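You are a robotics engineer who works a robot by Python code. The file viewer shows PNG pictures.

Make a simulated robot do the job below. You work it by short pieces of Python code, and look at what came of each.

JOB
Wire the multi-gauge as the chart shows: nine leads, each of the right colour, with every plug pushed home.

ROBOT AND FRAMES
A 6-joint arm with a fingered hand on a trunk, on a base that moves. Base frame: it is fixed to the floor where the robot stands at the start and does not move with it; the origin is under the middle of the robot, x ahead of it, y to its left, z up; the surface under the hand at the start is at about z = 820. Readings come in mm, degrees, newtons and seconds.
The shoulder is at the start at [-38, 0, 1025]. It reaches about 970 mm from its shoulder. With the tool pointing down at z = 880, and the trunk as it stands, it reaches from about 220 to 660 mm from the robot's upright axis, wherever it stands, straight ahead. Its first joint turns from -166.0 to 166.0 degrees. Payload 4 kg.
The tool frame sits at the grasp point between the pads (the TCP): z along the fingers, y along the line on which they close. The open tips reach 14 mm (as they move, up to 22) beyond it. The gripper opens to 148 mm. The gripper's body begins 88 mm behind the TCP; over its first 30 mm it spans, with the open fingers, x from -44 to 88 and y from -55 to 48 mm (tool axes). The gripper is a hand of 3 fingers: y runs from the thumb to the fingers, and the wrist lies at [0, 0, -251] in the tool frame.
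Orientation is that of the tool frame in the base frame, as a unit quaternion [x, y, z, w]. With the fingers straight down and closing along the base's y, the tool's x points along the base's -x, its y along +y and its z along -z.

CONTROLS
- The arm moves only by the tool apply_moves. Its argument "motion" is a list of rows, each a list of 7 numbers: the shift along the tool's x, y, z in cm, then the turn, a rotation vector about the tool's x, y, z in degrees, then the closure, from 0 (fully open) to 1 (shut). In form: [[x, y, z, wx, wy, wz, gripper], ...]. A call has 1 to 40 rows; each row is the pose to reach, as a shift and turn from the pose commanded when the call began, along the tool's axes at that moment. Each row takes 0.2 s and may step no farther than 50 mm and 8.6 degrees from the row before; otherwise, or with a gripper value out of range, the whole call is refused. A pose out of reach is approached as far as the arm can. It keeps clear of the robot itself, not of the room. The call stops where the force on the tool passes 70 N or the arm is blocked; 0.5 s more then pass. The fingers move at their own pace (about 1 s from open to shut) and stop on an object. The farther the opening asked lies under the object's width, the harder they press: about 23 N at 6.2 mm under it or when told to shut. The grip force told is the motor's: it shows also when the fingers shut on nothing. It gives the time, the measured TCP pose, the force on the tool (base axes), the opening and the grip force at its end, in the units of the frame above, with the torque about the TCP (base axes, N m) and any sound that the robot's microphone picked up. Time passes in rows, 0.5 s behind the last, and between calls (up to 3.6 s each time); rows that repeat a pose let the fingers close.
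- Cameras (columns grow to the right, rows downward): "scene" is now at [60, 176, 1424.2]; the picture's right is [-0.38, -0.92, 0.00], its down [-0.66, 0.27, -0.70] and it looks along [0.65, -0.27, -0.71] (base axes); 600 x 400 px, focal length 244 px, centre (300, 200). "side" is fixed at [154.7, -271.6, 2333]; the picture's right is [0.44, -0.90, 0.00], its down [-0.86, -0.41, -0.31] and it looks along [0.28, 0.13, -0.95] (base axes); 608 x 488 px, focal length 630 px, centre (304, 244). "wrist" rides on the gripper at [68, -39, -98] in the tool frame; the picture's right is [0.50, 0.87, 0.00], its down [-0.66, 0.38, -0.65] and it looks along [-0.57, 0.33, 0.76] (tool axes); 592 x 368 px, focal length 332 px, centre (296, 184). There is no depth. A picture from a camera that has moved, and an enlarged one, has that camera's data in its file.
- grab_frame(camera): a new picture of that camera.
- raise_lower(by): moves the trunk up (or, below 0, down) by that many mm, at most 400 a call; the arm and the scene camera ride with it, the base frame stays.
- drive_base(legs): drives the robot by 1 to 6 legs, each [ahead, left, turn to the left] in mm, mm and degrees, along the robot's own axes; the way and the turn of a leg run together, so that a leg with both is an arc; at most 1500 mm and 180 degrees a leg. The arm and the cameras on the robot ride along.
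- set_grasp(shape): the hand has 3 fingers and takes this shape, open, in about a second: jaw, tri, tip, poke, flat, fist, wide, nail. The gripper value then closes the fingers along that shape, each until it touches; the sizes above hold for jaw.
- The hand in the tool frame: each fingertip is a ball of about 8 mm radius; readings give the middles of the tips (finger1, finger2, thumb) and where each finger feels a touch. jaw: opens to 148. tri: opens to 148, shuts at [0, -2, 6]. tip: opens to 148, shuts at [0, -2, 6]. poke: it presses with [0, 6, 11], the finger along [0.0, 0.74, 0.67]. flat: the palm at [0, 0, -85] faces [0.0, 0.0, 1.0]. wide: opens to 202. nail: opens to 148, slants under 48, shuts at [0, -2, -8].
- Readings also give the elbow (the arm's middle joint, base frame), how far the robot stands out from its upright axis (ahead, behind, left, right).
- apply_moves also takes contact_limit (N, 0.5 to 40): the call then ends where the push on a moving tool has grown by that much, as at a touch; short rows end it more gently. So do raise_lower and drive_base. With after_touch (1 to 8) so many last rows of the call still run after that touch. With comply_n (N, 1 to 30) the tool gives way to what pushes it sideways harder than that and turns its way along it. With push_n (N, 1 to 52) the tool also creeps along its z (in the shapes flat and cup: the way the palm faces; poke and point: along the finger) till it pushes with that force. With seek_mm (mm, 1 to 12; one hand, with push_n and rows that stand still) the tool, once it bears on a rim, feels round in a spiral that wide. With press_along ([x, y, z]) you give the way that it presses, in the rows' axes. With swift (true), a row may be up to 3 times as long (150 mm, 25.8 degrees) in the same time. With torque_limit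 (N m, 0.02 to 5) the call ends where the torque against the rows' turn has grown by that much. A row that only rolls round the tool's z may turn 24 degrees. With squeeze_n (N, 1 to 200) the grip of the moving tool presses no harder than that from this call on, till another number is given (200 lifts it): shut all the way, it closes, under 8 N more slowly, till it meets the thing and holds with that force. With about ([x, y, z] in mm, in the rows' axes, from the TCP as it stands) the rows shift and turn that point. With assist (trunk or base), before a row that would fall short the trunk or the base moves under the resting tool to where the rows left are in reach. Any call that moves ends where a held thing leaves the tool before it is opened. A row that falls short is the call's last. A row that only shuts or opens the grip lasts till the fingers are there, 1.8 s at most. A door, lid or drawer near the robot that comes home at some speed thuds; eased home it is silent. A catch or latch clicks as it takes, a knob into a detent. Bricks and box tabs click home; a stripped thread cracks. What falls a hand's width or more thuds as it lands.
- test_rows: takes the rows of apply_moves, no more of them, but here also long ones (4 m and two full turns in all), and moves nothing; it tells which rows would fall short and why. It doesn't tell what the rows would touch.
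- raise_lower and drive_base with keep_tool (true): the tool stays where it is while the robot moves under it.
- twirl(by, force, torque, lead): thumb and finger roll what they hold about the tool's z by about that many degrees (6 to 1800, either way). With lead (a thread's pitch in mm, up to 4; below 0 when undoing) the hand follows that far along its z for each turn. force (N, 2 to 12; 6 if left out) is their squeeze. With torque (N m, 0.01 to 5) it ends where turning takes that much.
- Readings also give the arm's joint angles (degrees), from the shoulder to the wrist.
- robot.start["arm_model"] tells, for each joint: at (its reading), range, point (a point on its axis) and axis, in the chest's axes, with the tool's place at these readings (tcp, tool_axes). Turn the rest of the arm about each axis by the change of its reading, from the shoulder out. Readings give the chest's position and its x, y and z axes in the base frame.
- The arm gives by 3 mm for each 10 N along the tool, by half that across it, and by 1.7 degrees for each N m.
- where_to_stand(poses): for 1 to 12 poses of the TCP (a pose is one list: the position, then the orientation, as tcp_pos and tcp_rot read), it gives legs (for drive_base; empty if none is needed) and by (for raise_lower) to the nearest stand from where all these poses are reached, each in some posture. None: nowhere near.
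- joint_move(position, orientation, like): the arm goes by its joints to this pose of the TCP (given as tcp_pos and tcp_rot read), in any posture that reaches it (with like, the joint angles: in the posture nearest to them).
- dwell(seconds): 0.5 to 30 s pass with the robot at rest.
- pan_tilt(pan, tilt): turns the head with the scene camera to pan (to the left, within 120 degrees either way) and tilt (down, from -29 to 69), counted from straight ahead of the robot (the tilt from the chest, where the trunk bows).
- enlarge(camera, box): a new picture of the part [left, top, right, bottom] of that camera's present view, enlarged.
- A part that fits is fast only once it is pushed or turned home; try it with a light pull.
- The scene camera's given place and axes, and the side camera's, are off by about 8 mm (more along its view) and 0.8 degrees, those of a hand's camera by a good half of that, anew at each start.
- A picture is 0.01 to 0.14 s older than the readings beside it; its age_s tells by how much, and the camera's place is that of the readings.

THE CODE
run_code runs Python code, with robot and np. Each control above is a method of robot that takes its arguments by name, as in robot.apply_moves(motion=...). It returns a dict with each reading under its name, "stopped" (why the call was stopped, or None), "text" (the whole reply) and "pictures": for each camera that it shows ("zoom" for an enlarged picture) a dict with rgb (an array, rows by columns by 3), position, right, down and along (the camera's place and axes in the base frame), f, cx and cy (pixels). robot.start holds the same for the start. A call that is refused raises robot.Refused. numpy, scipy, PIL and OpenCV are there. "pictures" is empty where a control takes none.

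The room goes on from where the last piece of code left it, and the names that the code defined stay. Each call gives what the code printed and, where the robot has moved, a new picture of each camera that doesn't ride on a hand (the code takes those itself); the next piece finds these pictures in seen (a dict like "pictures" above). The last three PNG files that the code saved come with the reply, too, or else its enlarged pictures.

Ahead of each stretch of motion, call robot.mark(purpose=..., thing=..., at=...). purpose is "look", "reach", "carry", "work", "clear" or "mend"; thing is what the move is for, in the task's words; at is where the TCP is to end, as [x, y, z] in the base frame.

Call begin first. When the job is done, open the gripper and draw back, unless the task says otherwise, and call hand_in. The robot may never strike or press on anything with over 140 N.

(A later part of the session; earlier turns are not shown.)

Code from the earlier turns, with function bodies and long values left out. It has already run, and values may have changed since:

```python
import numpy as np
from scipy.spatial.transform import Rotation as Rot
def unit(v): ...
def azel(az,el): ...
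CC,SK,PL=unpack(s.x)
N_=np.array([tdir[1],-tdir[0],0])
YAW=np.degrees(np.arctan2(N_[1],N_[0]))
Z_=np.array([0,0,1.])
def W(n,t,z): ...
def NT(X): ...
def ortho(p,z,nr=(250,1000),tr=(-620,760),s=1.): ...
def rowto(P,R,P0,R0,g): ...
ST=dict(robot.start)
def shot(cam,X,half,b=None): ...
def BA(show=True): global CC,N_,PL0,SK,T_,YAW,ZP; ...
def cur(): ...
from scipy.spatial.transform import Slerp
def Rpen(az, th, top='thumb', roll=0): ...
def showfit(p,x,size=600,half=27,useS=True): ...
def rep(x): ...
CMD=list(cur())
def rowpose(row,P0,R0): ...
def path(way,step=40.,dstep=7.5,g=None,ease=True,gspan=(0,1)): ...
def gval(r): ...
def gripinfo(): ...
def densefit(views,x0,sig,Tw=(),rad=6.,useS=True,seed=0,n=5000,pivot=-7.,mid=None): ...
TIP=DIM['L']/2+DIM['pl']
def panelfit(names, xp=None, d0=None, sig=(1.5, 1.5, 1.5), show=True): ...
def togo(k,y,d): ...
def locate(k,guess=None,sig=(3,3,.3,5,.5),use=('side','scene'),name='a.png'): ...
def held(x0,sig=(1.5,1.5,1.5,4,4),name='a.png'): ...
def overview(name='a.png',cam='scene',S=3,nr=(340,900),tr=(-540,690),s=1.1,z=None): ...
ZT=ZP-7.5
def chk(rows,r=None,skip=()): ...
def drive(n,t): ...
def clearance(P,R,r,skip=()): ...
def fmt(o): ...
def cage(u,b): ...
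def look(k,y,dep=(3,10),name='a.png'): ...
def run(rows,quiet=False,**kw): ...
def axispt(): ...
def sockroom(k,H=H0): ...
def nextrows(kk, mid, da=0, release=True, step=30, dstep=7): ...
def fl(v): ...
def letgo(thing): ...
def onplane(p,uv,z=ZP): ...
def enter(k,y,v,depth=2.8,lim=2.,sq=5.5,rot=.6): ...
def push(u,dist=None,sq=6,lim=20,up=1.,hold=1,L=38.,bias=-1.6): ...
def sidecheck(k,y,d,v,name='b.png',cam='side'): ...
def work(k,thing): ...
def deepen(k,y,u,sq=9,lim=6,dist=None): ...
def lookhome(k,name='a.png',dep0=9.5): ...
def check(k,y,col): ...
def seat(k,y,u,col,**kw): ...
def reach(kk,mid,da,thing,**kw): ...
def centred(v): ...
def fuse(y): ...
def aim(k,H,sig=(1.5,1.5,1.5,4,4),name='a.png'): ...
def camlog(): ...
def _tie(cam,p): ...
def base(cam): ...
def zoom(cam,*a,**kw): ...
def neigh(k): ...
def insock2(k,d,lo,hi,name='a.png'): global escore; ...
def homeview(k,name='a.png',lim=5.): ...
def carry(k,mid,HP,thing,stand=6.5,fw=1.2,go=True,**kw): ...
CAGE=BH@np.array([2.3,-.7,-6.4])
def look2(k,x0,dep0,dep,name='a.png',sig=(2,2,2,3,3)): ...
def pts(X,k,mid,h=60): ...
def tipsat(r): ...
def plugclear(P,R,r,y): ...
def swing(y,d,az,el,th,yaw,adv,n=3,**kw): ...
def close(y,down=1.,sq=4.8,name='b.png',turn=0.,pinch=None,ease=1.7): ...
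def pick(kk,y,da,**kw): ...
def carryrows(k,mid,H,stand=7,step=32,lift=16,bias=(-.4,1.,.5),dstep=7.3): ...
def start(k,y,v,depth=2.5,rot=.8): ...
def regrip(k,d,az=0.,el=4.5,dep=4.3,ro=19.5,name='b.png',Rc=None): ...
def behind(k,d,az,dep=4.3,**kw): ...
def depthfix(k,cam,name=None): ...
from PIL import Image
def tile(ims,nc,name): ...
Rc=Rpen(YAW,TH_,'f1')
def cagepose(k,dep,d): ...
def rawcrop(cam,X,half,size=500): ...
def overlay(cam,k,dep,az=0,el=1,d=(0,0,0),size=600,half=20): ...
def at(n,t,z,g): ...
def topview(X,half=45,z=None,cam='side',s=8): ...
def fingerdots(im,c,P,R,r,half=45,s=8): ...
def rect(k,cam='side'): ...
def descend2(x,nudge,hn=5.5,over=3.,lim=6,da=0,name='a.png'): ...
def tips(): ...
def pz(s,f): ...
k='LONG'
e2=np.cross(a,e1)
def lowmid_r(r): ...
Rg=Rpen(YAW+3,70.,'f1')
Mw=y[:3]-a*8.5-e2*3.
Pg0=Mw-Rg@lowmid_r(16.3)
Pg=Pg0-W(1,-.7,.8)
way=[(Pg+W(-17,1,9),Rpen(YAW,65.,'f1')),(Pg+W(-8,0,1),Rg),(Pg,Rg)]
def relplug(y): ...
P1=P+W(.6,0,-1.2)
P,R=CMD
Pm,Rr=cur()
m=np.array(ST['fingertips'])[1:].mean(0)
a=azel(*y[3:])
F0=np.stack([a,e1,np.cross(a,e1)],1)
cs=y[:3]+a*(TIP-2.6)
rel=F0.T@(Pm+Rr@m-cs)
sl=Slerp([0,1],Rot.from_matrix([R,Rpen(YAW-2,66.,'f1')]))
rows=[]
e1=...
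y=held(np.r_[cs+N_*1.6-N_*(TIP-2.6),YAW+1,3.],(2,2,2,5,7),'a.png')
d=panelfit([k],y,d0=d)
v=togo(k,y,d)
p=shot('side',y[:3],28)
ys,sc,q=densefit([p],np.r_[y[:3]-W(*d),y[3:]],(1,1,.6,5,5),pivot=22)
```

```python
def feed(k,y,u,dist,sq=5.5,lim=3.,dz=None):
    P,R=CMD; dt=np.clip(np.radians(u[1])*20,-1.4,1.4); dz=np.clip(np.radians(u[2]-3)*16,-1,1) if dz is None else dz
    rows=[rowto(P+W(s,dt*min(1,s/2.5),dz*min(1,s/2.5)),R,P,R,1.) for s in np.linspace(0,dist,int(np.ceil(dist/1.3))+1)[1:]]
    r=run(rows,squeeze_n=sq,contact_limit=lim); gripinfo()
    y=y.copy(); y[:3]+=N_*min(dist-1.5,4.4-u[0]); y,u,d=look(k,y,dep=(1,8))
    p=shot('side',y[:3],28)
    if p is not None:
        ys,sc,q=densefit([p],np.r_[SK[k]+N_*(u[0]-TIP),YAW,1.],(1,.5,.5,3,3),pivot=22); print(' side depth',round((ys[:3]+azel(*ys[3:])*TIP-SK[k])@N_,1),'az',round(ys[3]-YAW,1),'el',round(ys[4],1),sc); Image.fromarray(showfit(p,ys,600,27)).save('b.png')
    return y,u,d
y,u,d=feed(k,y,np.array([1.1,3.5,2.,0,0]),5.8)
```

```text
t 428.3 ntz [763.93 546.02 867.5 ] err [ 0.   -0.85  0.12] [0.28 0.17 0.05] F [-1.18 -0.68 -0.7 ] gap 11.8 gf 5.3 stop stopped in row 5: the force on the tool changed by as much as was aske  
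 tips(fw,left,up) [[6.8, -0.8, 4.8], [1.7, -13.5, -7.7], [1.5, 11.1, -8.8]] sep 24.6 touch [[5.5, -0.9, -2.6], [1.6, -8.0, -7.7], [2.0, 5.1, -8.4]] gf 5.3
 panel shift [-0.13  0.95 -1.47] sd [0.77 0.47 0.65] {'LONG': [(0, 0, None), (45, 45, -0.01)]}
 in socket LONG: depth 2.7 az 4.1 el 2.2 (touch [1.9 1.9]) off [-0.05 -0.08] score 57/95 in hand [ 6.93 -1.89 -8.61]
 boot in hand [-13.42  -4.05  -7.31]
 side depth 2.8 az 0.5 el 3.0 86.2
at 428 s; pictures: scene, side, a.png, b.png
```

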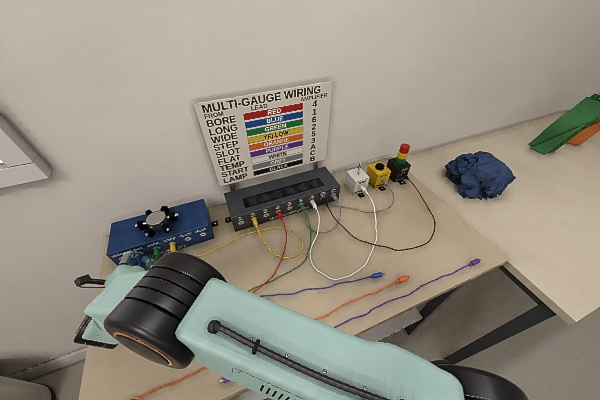

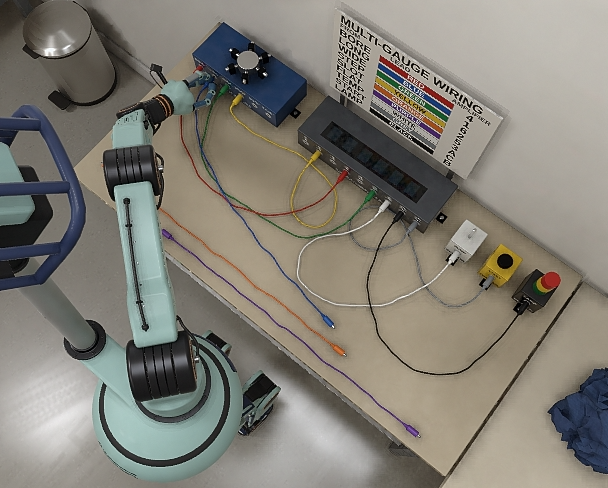

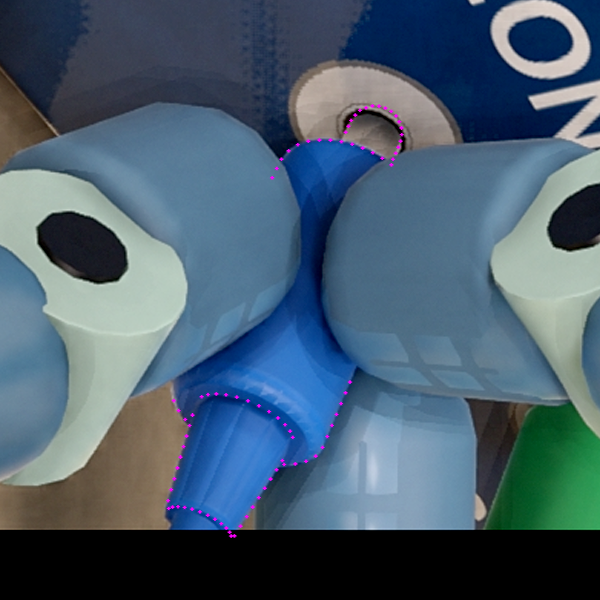

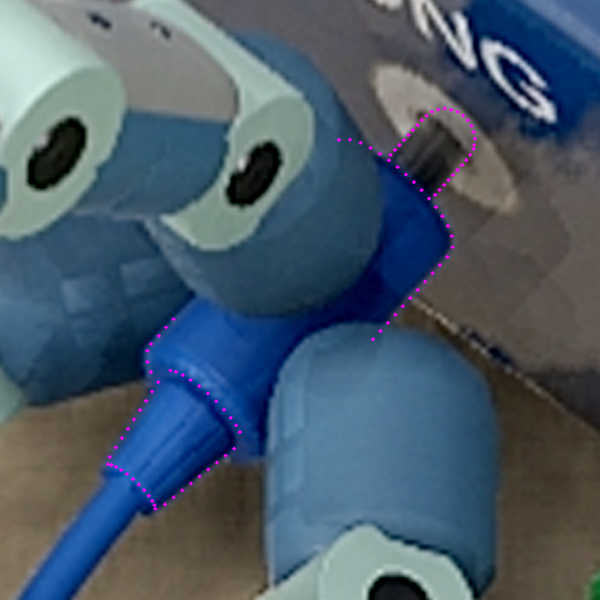

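```python
y,u,d=feed(k,y,np.array([2.8,1.,3.,0,0]),6.2,sq=7.5,lim=5.5,dz=-.4)
```

```text
t 430.1 ntz [766.53 546.3  868.  ] err [-0.   -0.91  1.02] [0.21 0.18 0.15] F [-1.99  0.16  0.1 ] gap 12.0 gf 7.2 stop stopped in row 5: the force on the tool changed by as much as was aske  
 tips(fw,left,up) [[6.0, 0.4, 2.9], [0.5, -12.5, -8.1], [1.5, 11.1, -8.8]] sep 23.5 touch [[4.1, 0.5, -2.7], [0.6, -6.8, -8.1], [2.5, 6.4, -8.5]] gf 7.2
 panel shift [-0.1   1.07 -0.66] sd [0.73 0.46 0.65] {'LONG': [(0, 0, None), (45, 45, 0.0)]}
 in socket LONG: depth 4.5 az 2.4 el 4.3 (touch [-1.4  3.5]) off [-0.14  0.02] score 60/97 in hand [ 6.08 -1.52 -8.73]
 boot in hand [-14.35  -3.04  -8.21]
 side depth 4.1 az 1.0 el 1.6 81.8
at 430 s; pictures: scene, side, a.png, b.png
```

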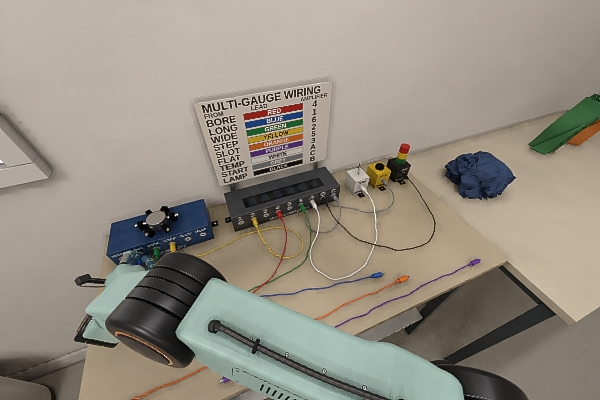

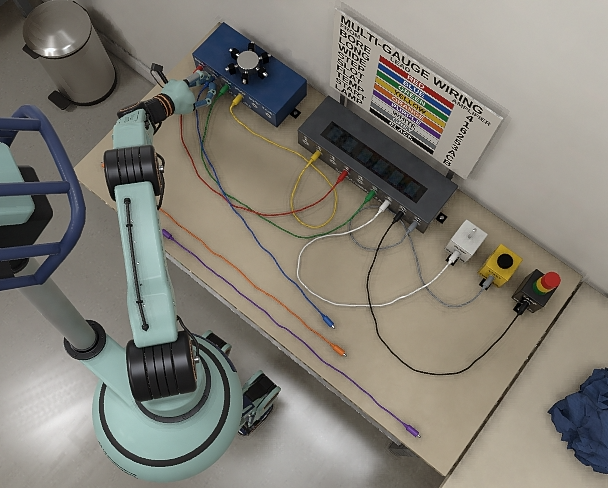

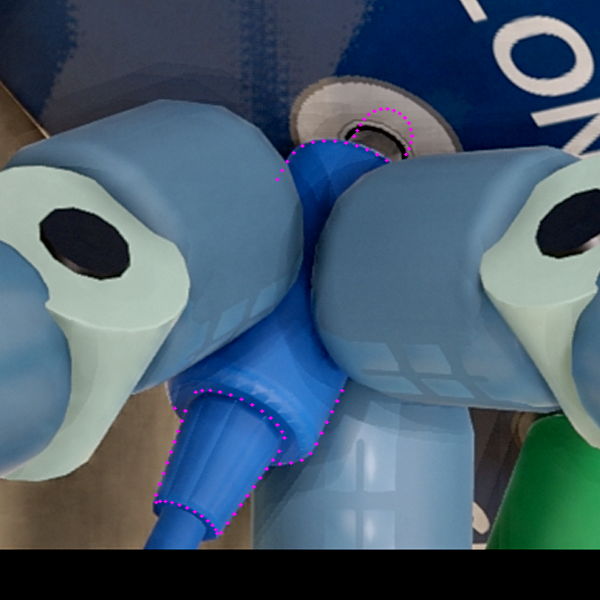

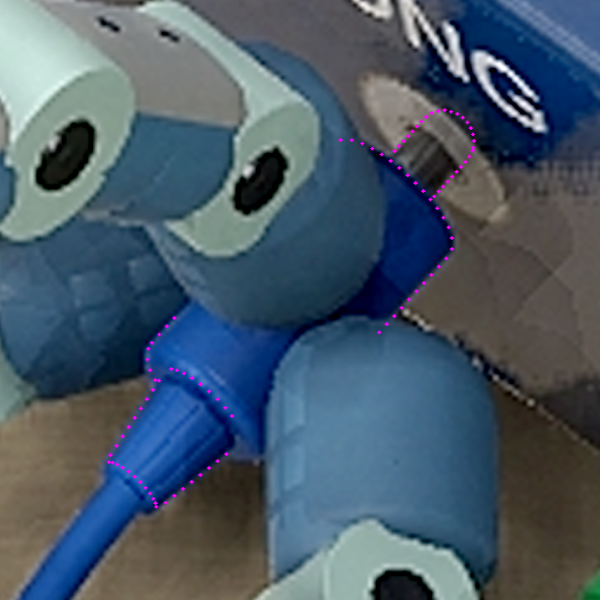

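```python
work(k,'blue plug into LONG')
y,u,d=behind(k,d,2.5,dep=4.2)
```

```text
regrip shift [-16.04  -1.81  -3.38] gap 25.2
t 432.2 ntz [750.08 544.71 865.5 ] err [ 0.25 -0.69  1.89] [ 0.18 -0.25  0.21] F [ 0.61  0.04 -0.7 ] gap 20.7 gf 0.3 stop   
 plug c [773.38 545.28 860.28] az 2.5 el 3.8 tip [796.2  546.28 861.81] sc 100.3 res 0.041 264 in hand [23.28  0.47 -5.32] [2.3  3.57]
 panel shift [ 0.18  1.57 -0.49] sd [0.52 0.3  0.41] {'LONG': [(11, 11, 0.07), (60, 60, -0.01)]}
 in socket LONG: depth 4.4 az 2.7 el 4.3 (touch [0. 2.]) off [-0.05 -0.11] score 95/139 in hand [23.47  0.27 -5.64]
 boot in hand [ 3.04 -0.63 -7.09]
t 434.4 ntz [751.51 546.06 867.5 ] err [-0.55 -1.26  2.66] [ 0.25 -0.06  0.23] F [-2.38 -1.26 -0.3 ] gap 7.7 gf 4.5 stop   
 tips(fw,left,up) [[9.0, -0.0, 6.3], [2.6, -8.6, -8.4], [1.7, 9.6, -7.8]] sep 18.3 touch [[10.9, 0.5, -0.1], [3.8, -4.4, -7.1], [3.4, 3.5, -7.2]] gf 4.5
 plug c [774.1  544.4  860.69] az 0.4 el 3.6 tip [796.95 544.54 862.14] sc 54.2 res 0.05 164 in hand [22.57 -1.79 -6.83] [0.14 3.57]
 panel shift [-0.29  0.46  0.6 ] sd [0.51 0.31 0.41] {'LONG': [(6, 6, 0.06), (60, 60, 0.01)]}
 in socket LONG: depth 4.5 az -0.2 el 3.3 (touch [-1.2  3.5]) off [-0.04 -0.01] score 53/82 in hand [21.68 -1.27 -6.05]
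 boot in hand [ 1.22 -1.12 -7.22]
at 434 s; pictures: scene, side, b.png, a.png
```

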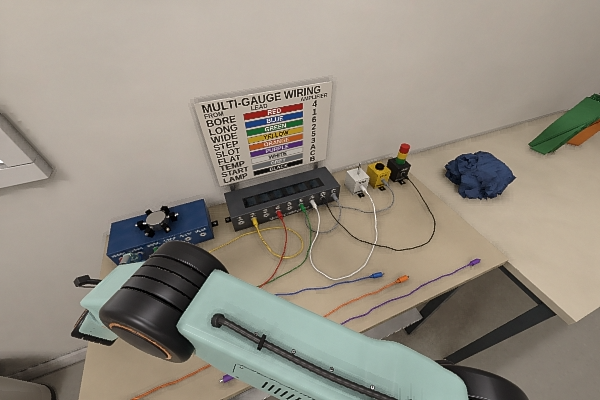

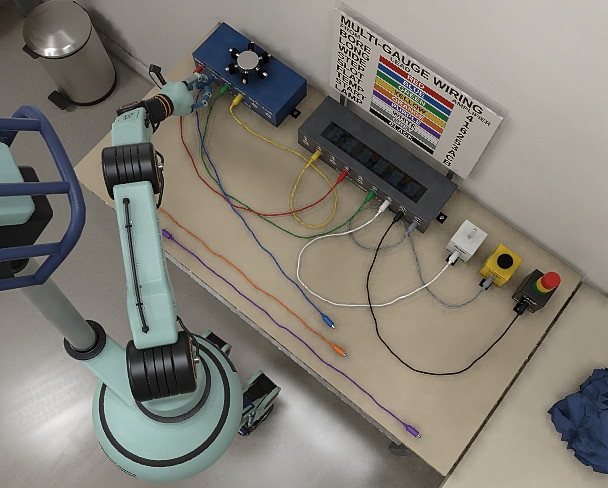

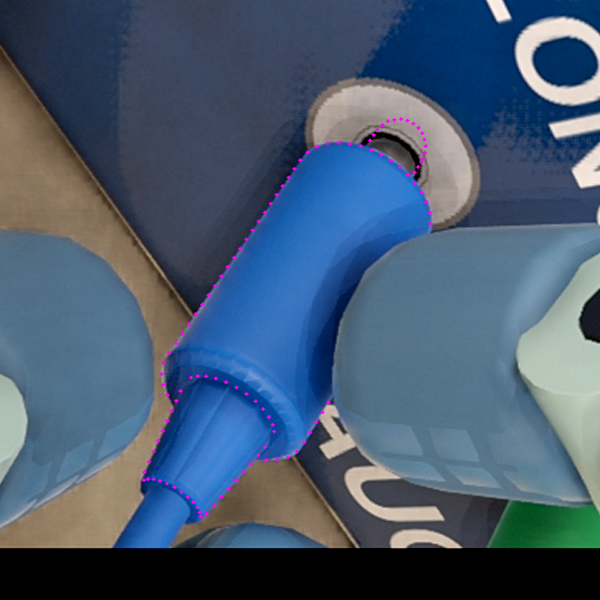

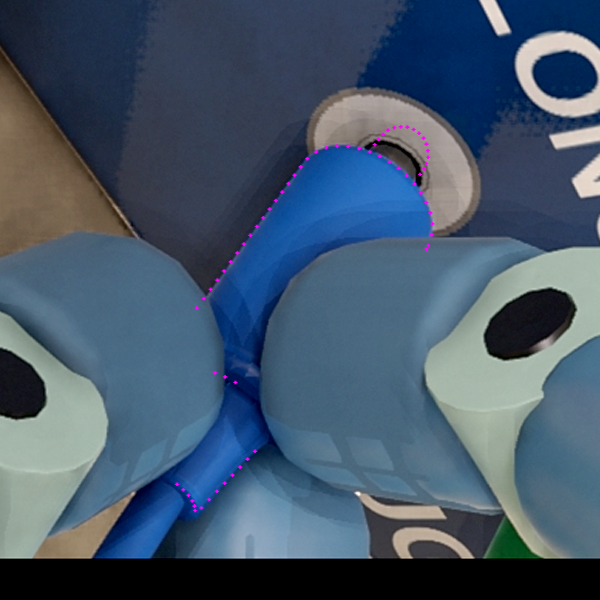

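```python
y,u,d=seat(k,y,u,'blue',bias=-1.6,up=1.)
```

```text
t 436.1 ntz [758.84 547.22 869.1 ] err [-5.52  1.62  1.71] [-0.    0.25  0.19] F [-14.47  -1.75  -2.6 ] gap 7.3 gf 5.0 stop   snap
 tips(fw,left,up) [[6.9, 0.1, 4.8], [1.6, -8.1, -8.8], [1.7, 9.6, -7.8]] sep 17.8 touch [[7.1, -0.5, -0.9], [4.1, -4.3, -8.4], [5.2, 5.5, -7.5]] gf 5.0
 dist 12.3 heard snap
 plug c [779.75 546.39 861.02] az -1.1 el -0.5 tip [802.65 545.96 860.8 ] sc 49.9 res 0.032 146 in hand [20.95 -0.9  -7.99] [-1.26 -0.29]
 panel shift [ 0.42  2.11 -0.43] sd [0.68 0.41 0.61] {'LONG': [(0, 0, None), (38, 38, 0.01)]}
 in socket LONG: depth 9.9 az -0.1 el 1.0 (touch [-2.6  0.8]) off [-0.01 -0.04] score 49/77 in hand [20.5  -0.74 -7.74]
t 437.4 ntz [756.48 545.86 869.4 ] err [2.83 0.27 3.21] [ 0.24 -0.25  0.11] F [ 3.58 -0.42 -0.3 ] gap 4.9 gf 5.7 stop   
 pull mean F [ 2.96 -0.21 -0.01]
 plug c [779.85 546.05 862.8 ] az -2.5 el -5.6 tip [802.62 545.05 860.55] sc 50.5 res 0.037 143 in hand [23.34  0.12 -6.71] [-2.65 -5.85]
 panel shift [0.67 1.93 0.65] sd [0.54 0.33 0.46] {'LONG': [(0, 0, None), (48, 48, 0.01)]}
 in socket LONG: depth 9.8 az 2.5 el 1.7 (touch [1.4 1.5]) off [-0.13  0.03] score 53/78 in hand [22.91 -0.27 -7.26]
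{'C': 'grey', '2': 'yellow', 'STEP': 'yellow', 'WIDE': 'green', 'BORE': 'red', '4': 'red', '6': 'green', 'START': 'grey', 'TEMP': 'white', 'A': 'white', 'LAMP': 'black', 'B': 'black', 'LONG': 'blue'}
at 437 s; pictures: scene, side, a.png, b.png
```

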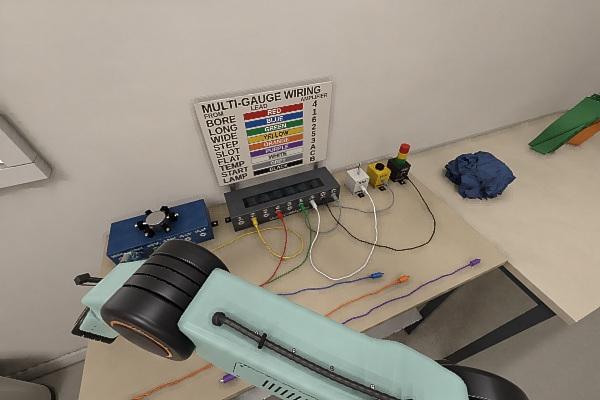

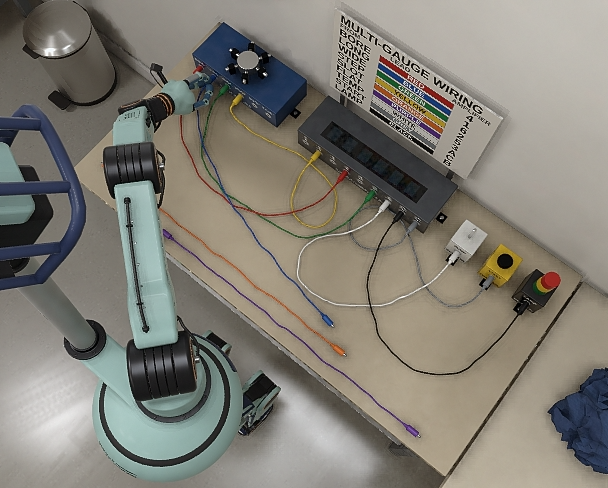

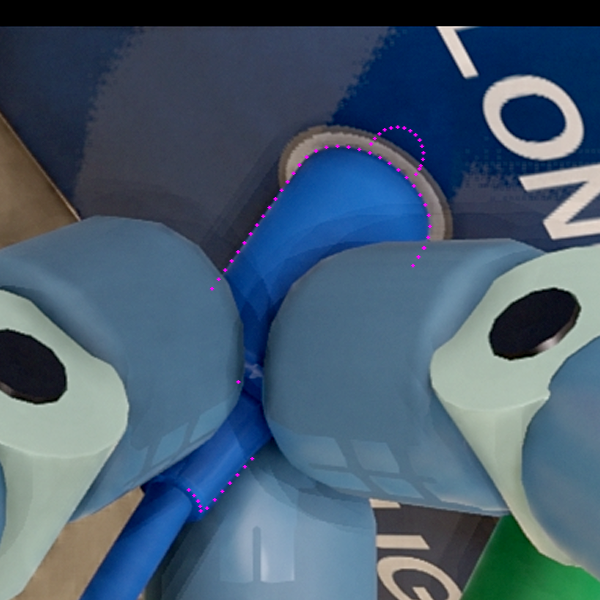

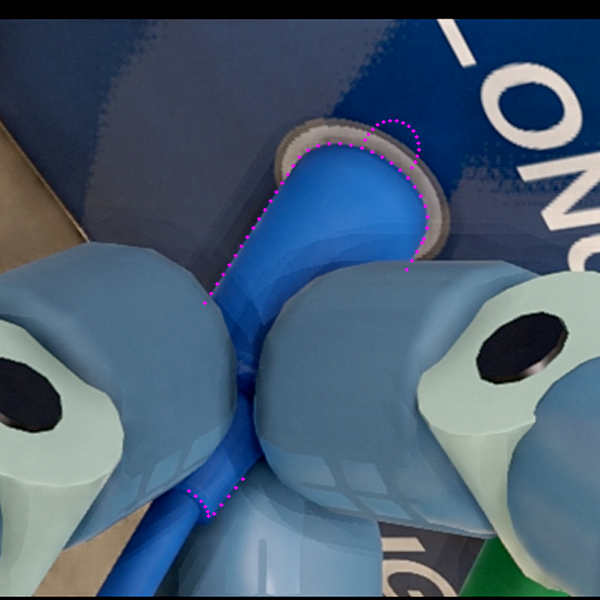

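```python
m=overview('a.png','side',S=3)
k='1'; kk='blueR'
p=shot('side',W(460,-95,ZP),70); Image.fromarray(ortho(p,ZP,nr=(390,530),tr=(-190,-10),s=5)).save('b.png')
```

```text
at 437 s; pictures: a.png, b.png
```

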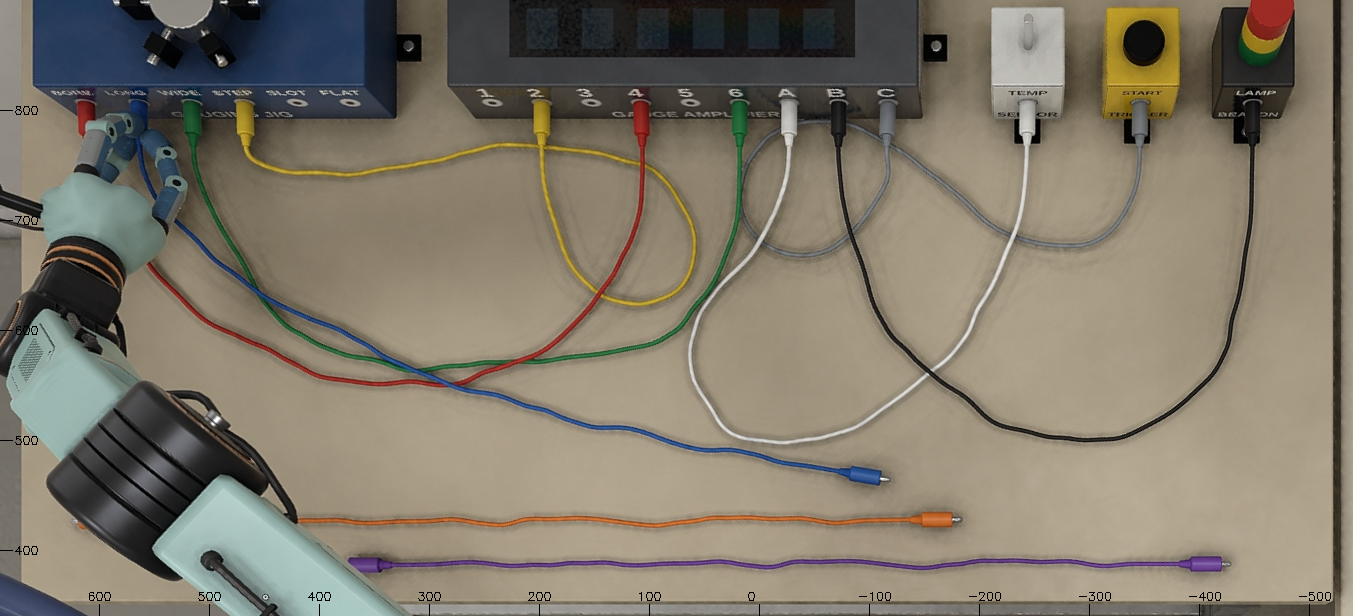

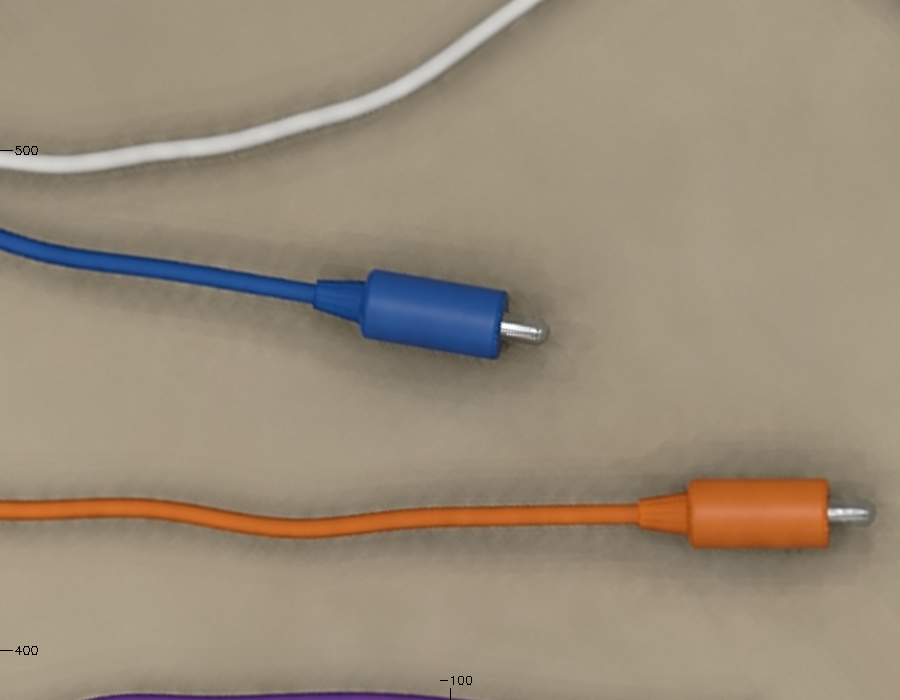

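```python
locate(kk,np.r_[W(467.3,-96.6,ZP),YAW-99,0],use=('side',),name=None); sockroom(k)
letgo('blue plug at LONG')
mid=[(715,505,100,-8),(650,340,102,-45),(555,110,85,-84)]
y=reach(kk,mid,-3,'blue lead, right plug',step=46,dstep=7.7)
```

```text
side blueR c [467.34 -97.09 828.65] az -98.7 el -0.1 tip [ 463.88 -119.72  828.6 ] 0.64
-10 feed {'amp': (4.7, 0), 'plug2': (9.4, 27), 'table': (30.2, 27)} open {'amp': (2.6, 0), 'plug2': (8.3, 26), 'table': (28.9, 21)}
0 feed {'amp': (4.7, 0), 'plug2': (2.7, 27), 'table': (30.2, 27)} open {'amp': (2.6, 0), 'plug2': (1.4, 27), 'table': (28.9, 21)}
10 feed {'amp': (4.8, 0), 'plug2': (-3.6, 29), 'table': (30.2, 27)} open {'amp': (2.8, 0), 'plug2': (-5.5, 27), 'table': (28.9, 21)}
cage {'plug2': (13.3, 25), 'table': (20.8, 21)} home {'amp': (13.5, 0), 'plug2': (8.2, 27), 'table': (27.7, 27)}
t 438.7 ntz [746.2  545.98 892.9 ] err [0.55 0.39 0.71] [ 0.16 -0.1   0.17] F [ 0.73 -0.04  0.  ] gap 27.6 gf 0.0 stop   
19 rows; clearance {'table': (14.7, 21, 18)} | every row is in reach
t 442.8 ntz [472.51 -71.9  858.9 ] err [0.21 0.25 0.84] [0.16 0.02 0.09] F [-0.19  0.37  0.8 ] gap 27.7 gf 0.1 stop   
 table blueR c [466.44 -96.77 827.78] az -99.1 el 1.1 tip [ 462.81 -119.37  828.22] moved [-0.9   0.32 -0.87] -0.4 sc 101.9 res 0.033 239
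at 443 s; pictures: scene, side, a.png
```

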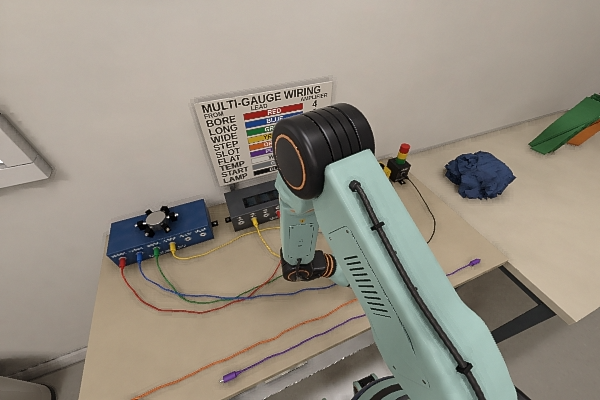

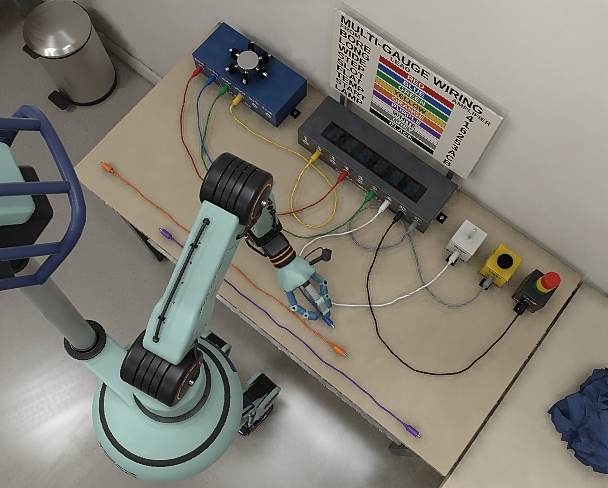

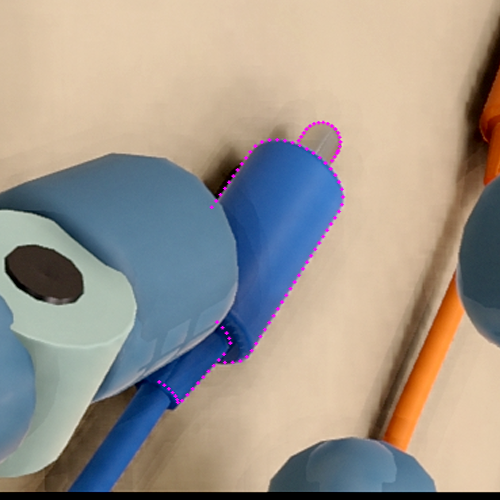

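```python
HP=pick(kk,y,-3)
mid=[(480,-70,45,-92),(540,30,75,-70),(620,140,88,-38),(690,208,82,-12),(742,231,58,-2)]
rows,H,_=carry(k,mid,HP,'blue lead, right plug to 1',go=False,step=40,bias=(-1,0,.8))
```

```text
t 445.0 ntz [467.56 -91.59 840.5 ] err [0.37 0.09 0.  ] [ 0.11  0.01 -0.03] F [-0.61 -0.04  2.9 ] gap 27.2 gf 0.1 stop stopped in row 7: the force on the tool changed by as much as was aske  
 tips(fw,left,up) [[16.1, -0.1, 16.2], [-0.4, -18.9, -11.2], [-0.8, 16.4, -11.8]] sep 35.3 touch [None, [0.3, -21.1, -19.5], [5.8, 16.5, -20.9]] gf 0.1
 at table c [466.27 -96.81 828.31] az -99.0 el 0.7 tip [ 462.7  -119.43  828.58] sc 117.1 0.04 289 in hand [  5.4   -0.15 -12.18] [3.19 0.79]
 above axis [1.  0.5] shift 0.8 0.8
t 446.8 ntz [467.8  -91.33 837.4 ] err [-0.32 -0.4  -0.8 ] [ 0.11  0.01 -0.03] F [-0.62  0.47  1.6 ] gap 18.7 gf 3.1 stop   
 tips(fw,left,up) [[10.8, 0.0, 10.4], [1.4, -13.1, -8.1], [0.6, 13.3, -9.8]] sep 26.4 touch [None, [0.8, -6.7, -9.3], [1.2, 7.4, -11.7]] gf 3.1
 plug c [466.33 -97.06 827.75] az -98.6 el 1.2 tip [ 462.91 -119.69  828.24] sc 99.2 res 0.062 246 in hand [ 5.93 -0.22 -9.64] [3.54 1.36]
20 rows; clearance {'table': (-1.0, 27, 0), 'plug2': (12.7, 27, 19)} | every row is in reach
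not run
at 447 s; pictures: scene, side, a.png, b.png
```

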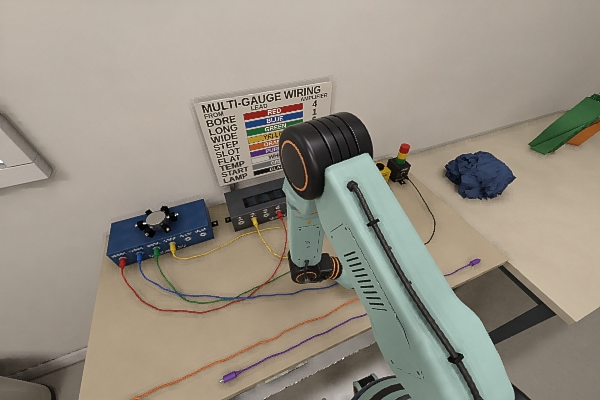

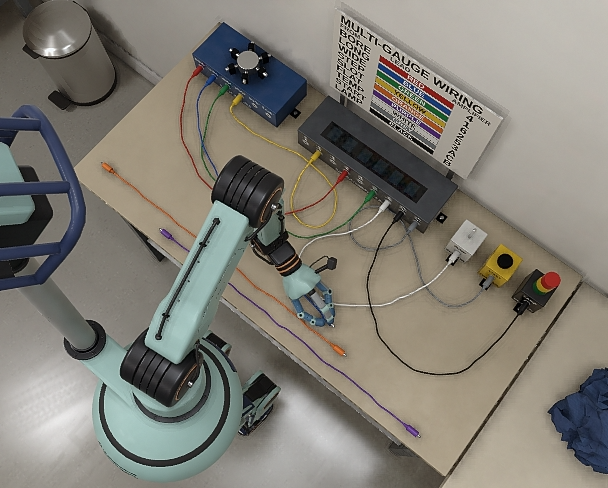

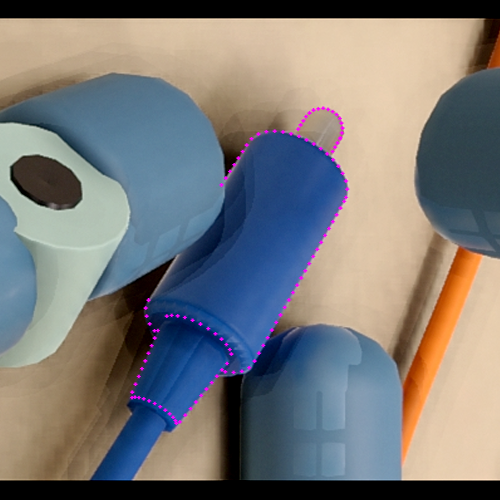

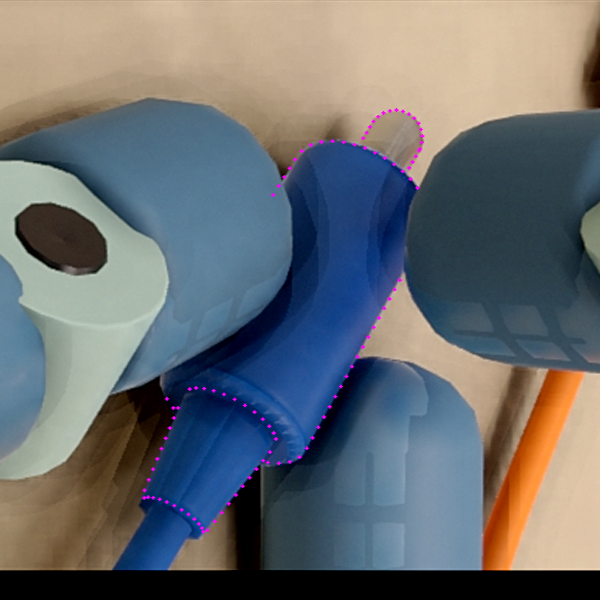

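```python
y,d,v=carry(k,mid,HP,'blue lead, right plug to 1',step=42,bias=(-1,0,.8)); relplug(y)
```

```text
20 rows; clearance {'table': (-1.0, 27, 0), 'plug2': (12.7, 27, 19)} | every row is in reach
t 451.2 ntz [755.56 232.45 874.4 ] err [0.53 0.11 1.23] [-0.03 -0.1   0.01] F [ 0.15  1.57 -0.1 ] gap 14.9 gf 2.8 stop   
 tips(fw,left,up) [[7.2, 0.0, 7.9], [1.6, -11.7, -8.0], [1.2, 12.0, -8.7]] sep 23.7 touch [None, [1.4, -5.2, -9.8], [1.0, 7.1, -10.8]] gf 2.8
 plug c [761.52 232.42 864.74] az 0.3 el 0.4 tip [784.42 232.55 864.89] sc 77.8 res 0.059 215 in hand [ 6.52  0.32 -9.28] [3.48 3.79]
 panel shift [-0.31  1.24  1.31] sd [0.29 0.22 0.32] {'1': [(86, 90, 0.01), (84, 85, 0.01)]}
 fingers say [-0.3 -0.9] shift along sight 0.6
 to go [ 6.85 -0.06 -1.19]
 side: sock 0.94 plug 90.7 221 v [ 6.84 -0.47 -1.34] joint [ 7.05 -0.27 -1.46] misfit [-0.13 -0.13 -0.09]
 tips rel plug (along,left,up) [[1.6, -0.0, 17.6], [-5.8, -11.4, 2.1], [-4.8, 12.3, 1.3]] touch [None, [-5.8, -4.9, 0.2], [-5.4, 7.5, -0.7]] gf 2.8
at 451 s; pictures: scene, side, a.png, b.png
```

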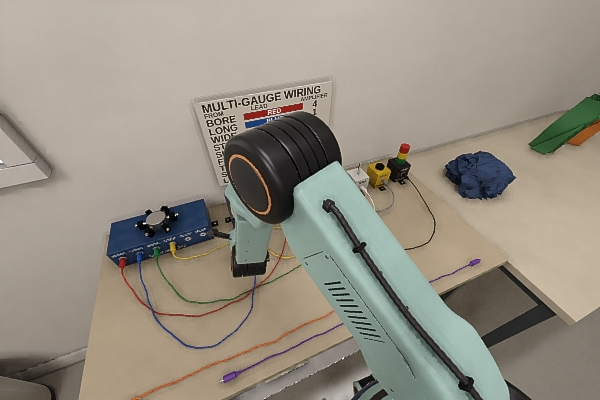

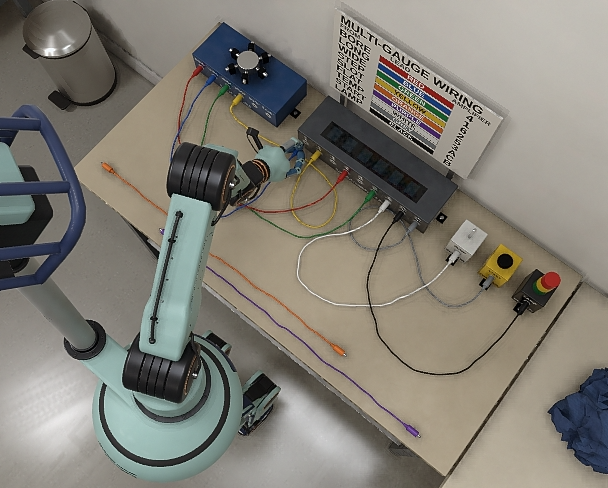

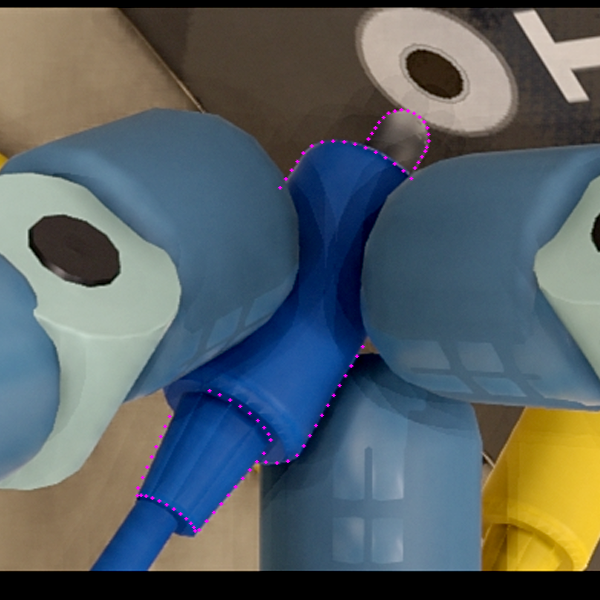

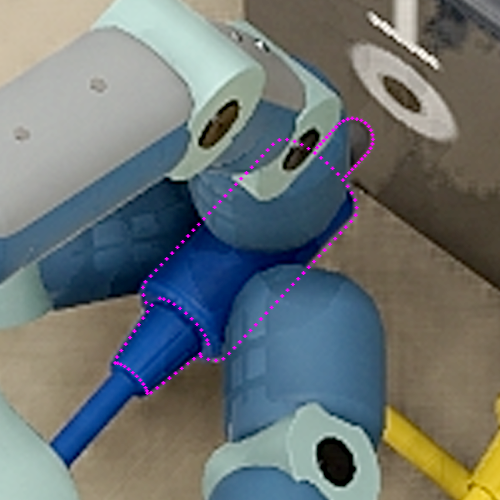

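```python
work(k,'blue plug into 1')
v=np.array([6.9,-.2,-1.4])
y,u,d,v=enter(k,y,v,depth=3.2,sq=4.8,rot=.8,lim=2.5); print(centred(v)); relplug(y)
p=shot('side',y[:3],28); ys,sc,q=densefit([p],np.r_[SK[k]+N_*(u[0]-TIP),YAW,1.],(1,.5,.5,3,3),pivot=22); print(' side depth',round((ys[:3]+azel(*ys[3:])*TIP-SK[k])@N_,1),'az',round(ys[3]-YAW,1),'el',round(ys[4],1),sc); Image.fromarray(showfit(p,ys,600,27)).save('a.png')
```

```text
t 453.2 ntz [766.17 232.71 872.4 ] err [0.   0.57 0.63] [ 0.1  -0.16  0.09] F [-0.96  0.6   0.7 ] gap 16.0 gf 3.2 stop stopped in row 6: the force on the tool changed by as much as was aske  
 tips(fw,left,up) [[9.2, 0.9, 8.2], [1.1, -12.3, -8.3], [1.2, 12.0, -8.7]] sep 24.3 touch [None, [1.5, -5.9, -10.3], [0.5, 6.7, -10.2]] gf 3.2
 plug c [771.67 231.98 861.25] az 0.1 el 1.4 tip [794.56 232.02 861.83] sc 79.6 res 0.051 209 in hand [  6.18  -0.43 -10.8 ] [3.19 4.8 ]
 panel shift [0.79 1.29 0.41] sd [0.81 0.62 0.96] {'1': [(6, 11, 0.09), (19, 41, 0.01)]}
 to go [-1.92  0.21  0.53]
 in socket 1: depth 1.9 az 0.4 el 2.3 (touch [-1.9  0.6]) off [-0.07 -0.14] score 67/99 in hand [  6.14  -0.39 -10.67]
(np.float64(1.541106683316785), 0.14902104489523788, -0.6694209676534226)
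 tips rel plug (along,left,up) [[4.7, 1.1, 18.7], [-5.5, -11.5, 2.9], [-4.1, 12.7, 2.5]] touch [None, [-4.9, -5.2, 0.9], [-5.2, 7.4, 1.0]] gf 3.2
 side depth 1.9 az -1.7 el 0.2 60.1
at 453 s; pictures: scene, side, b.png, a.png
```

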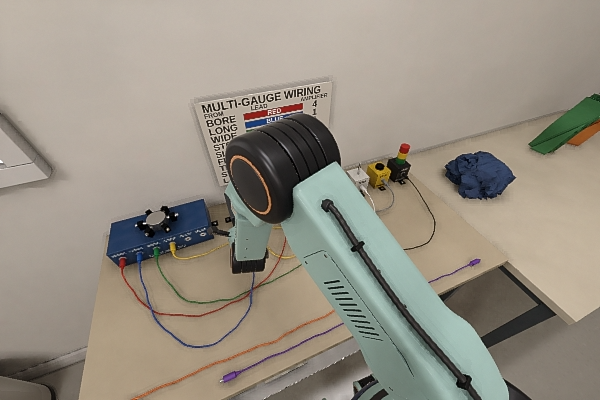

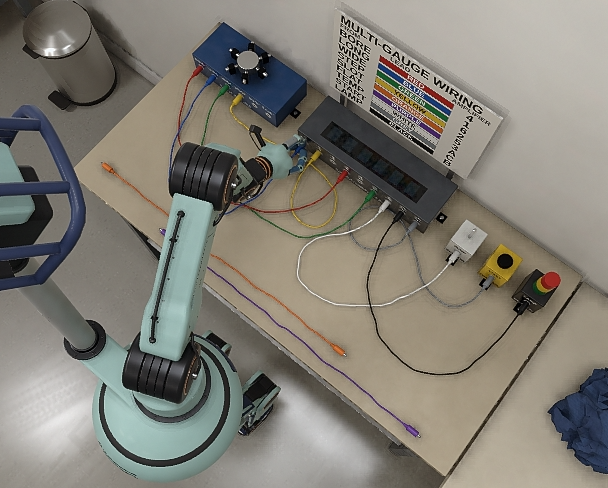

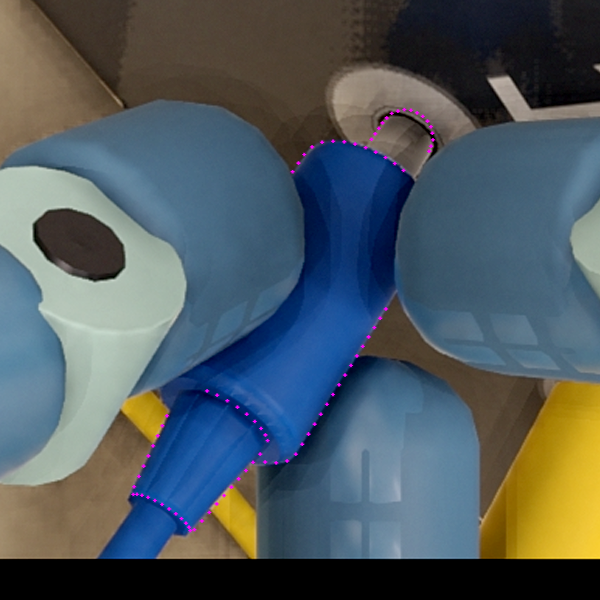

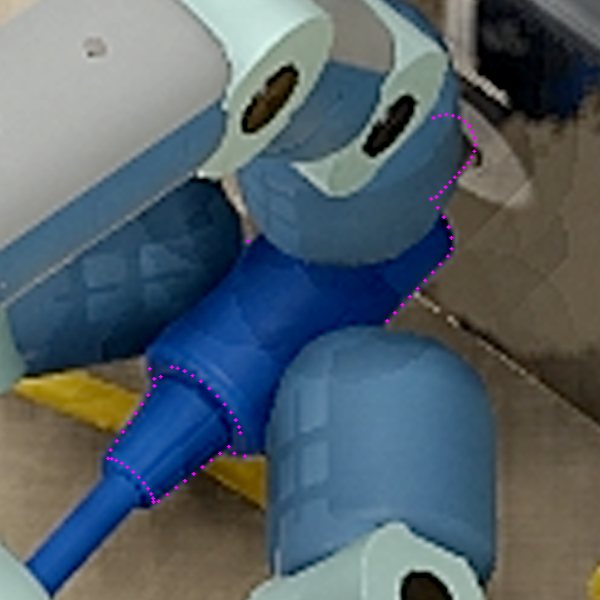

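```python
def thrust(k,u,d,az,el=4.5,dep=4.2,sq=8.,Ft=6.3,ro=19.5,dz=-.4):
    P,R=CMD; F=-NT(ST['wrist_force'])[0]; dist=(4.3-u[0])+(Ft-F)*.75; dt=float(np.clip(np.radians(u[1])*14,-1,1))
    L=W(0,dt,dz); rows=[rowto(P+N_*s+L*min(1,s/2.5),R,P,R,1.) for s in(.8,dist*.55,dist,dist,dist-3.3)]
    B=SK[k]+W(*d)+azel(YAW+az,el)*(dep-43.4); P0=P-N_*F*.3; Pt=P0+(B-Rc@CAGE-cur()[0])
    gap=(SK[k]+W(*d)-cur()[0])@N_; P1=P0+L+N_*min(gap-25.3,dist-5.2)
    sl=Slerp([0,1],Rot.from_matrix([R,Rc])); D=Pt-P1; Dn=N_*(D@N_); Dl=D-Dn
    rows+=[rowto(P1,R,P,R,gval(ro)),rowto(P1+Dn*.12,R,P,R,gval(ro))]
    for fn,f2,rr in((.55,.12,ro),(.92,.58,ro),(1,1,17.5)): rows.append(rowto(P1+Dn*fn+Dl*f2,sl(f2).as_matrix(),P,R,gval(rr)))
    print(' thrust',round(dist,1),'P1',NT(P1-P),'shift',NT(D))
    r=run(rows,squeeze_n=sq); return look2(k,np.r_[B+azel(YAW+az,el)*20.5,YAW+az,el],dep,(1,7),'b.png',sig=(2,2,2,5,6))
y,u,d,b=thrust(k,np.array([1.9,-.7,1.5]),np.array([.3,1.25,.8]),-2.)
Image.fromarray(rawcrop('side',SK[k]-N_*20,32,600)).save('a.png')
```

```text
thrust 6.4 P1 [ 0.41 -0.17 -0.4 ] shift [-16.06   1.71  -5.92]
t 455.7 ntz [749.22 232.86 865.3 ] err [-1.3  -0.83 -0.15] [ 0.3   0.03 -0.16] F [-0.2  -0.46  0.4 ] gap 20.8 gf 0.0 stop   
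 plug c [770.4  231.64 860.45] az -1.5 el 6.2 tip [793.16 231.04 862.91] sc 40.0 res 0.114 169 in hand [21.19 -1.18 -4.83] [-1.33  6.18]
 panel shift [-0.16  0.27  0.22] sd [0.5 0.3 0.4] {'1': [(24, 24, -0.02), (58, 66, 0.01)]}
 in socket 1: depth 1.0 az -1.9 el 4.6 (touch [0. 2.]) off [ 0.12 -0.02] score 25/135 in hand [20.66 -0.78 -4.88]
 boot in hand [ 0.24 -0.17 -6.53]
at 456 s; pictures: scene, side, b.png, a.png
```

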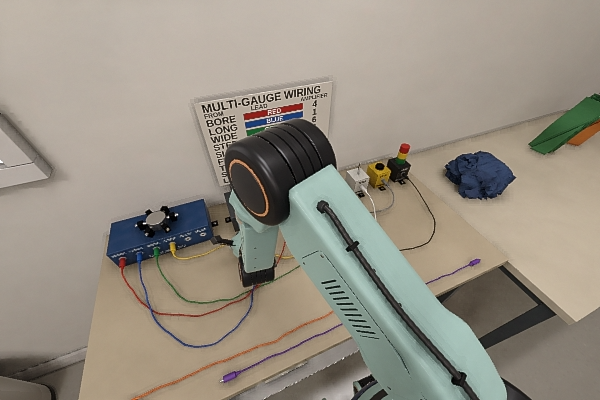

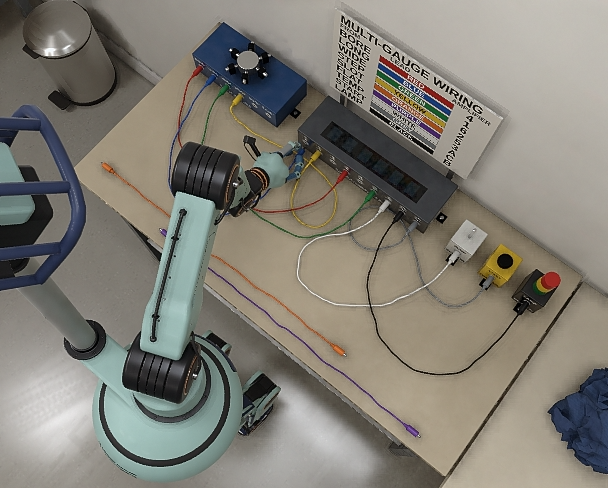

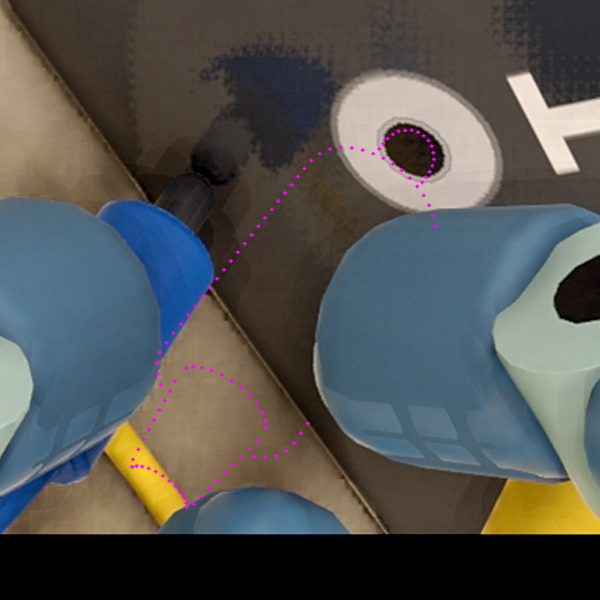

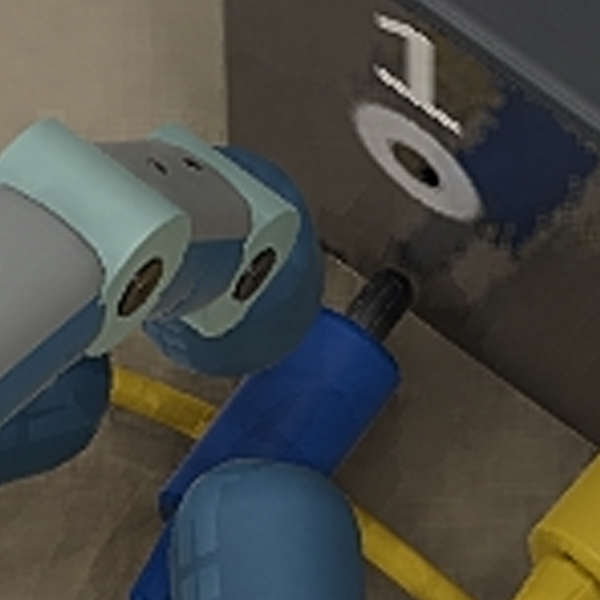

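```python
x0=np.r_[W(769,229,ZP+4),YAW-5,0.]
p=shot('side',x0[:3],32); ys,sc,q=densefit([p],x0,(3,3,2,6,8),pivot=0); print(rep(ys),sc); i1=showfit(p,ys,600,35)
pw=shot('wrist',ys[:3],32); yw,sc,q=densefit([pw],ys,(2,2,2,4,6),pivot=0); print(rep(yw),sc); i2=showfit(pw,yw,600,35)
yb,sc,q=densefit([p,pw],ys,(2,2,2,4,6),pivot=0); print(rep(yb),sc)
tile([i1,i2],2,'a.png')
p=shot('side',W(745,225,ZP),70); Image.fromarray(ortho(p,ZT+2.2,nr=(670,800),tr=(150,300),s=6)).save('b.png')
```

```text
c [768.91 231.06 832.57] az 3.6 el 5.6 tip [791.66 232.51 834.81] 88.4
c [768.38 231.58 833.05] az 4.0 el 5.0 tip [791.14 233.18 835.07] 69.3
c [768.97 231.15 832.32] az 4.0 el 5.3 tip [791.72 232.76 834.43] 159.0
at 456 s; pictures: a.png, b.png
```

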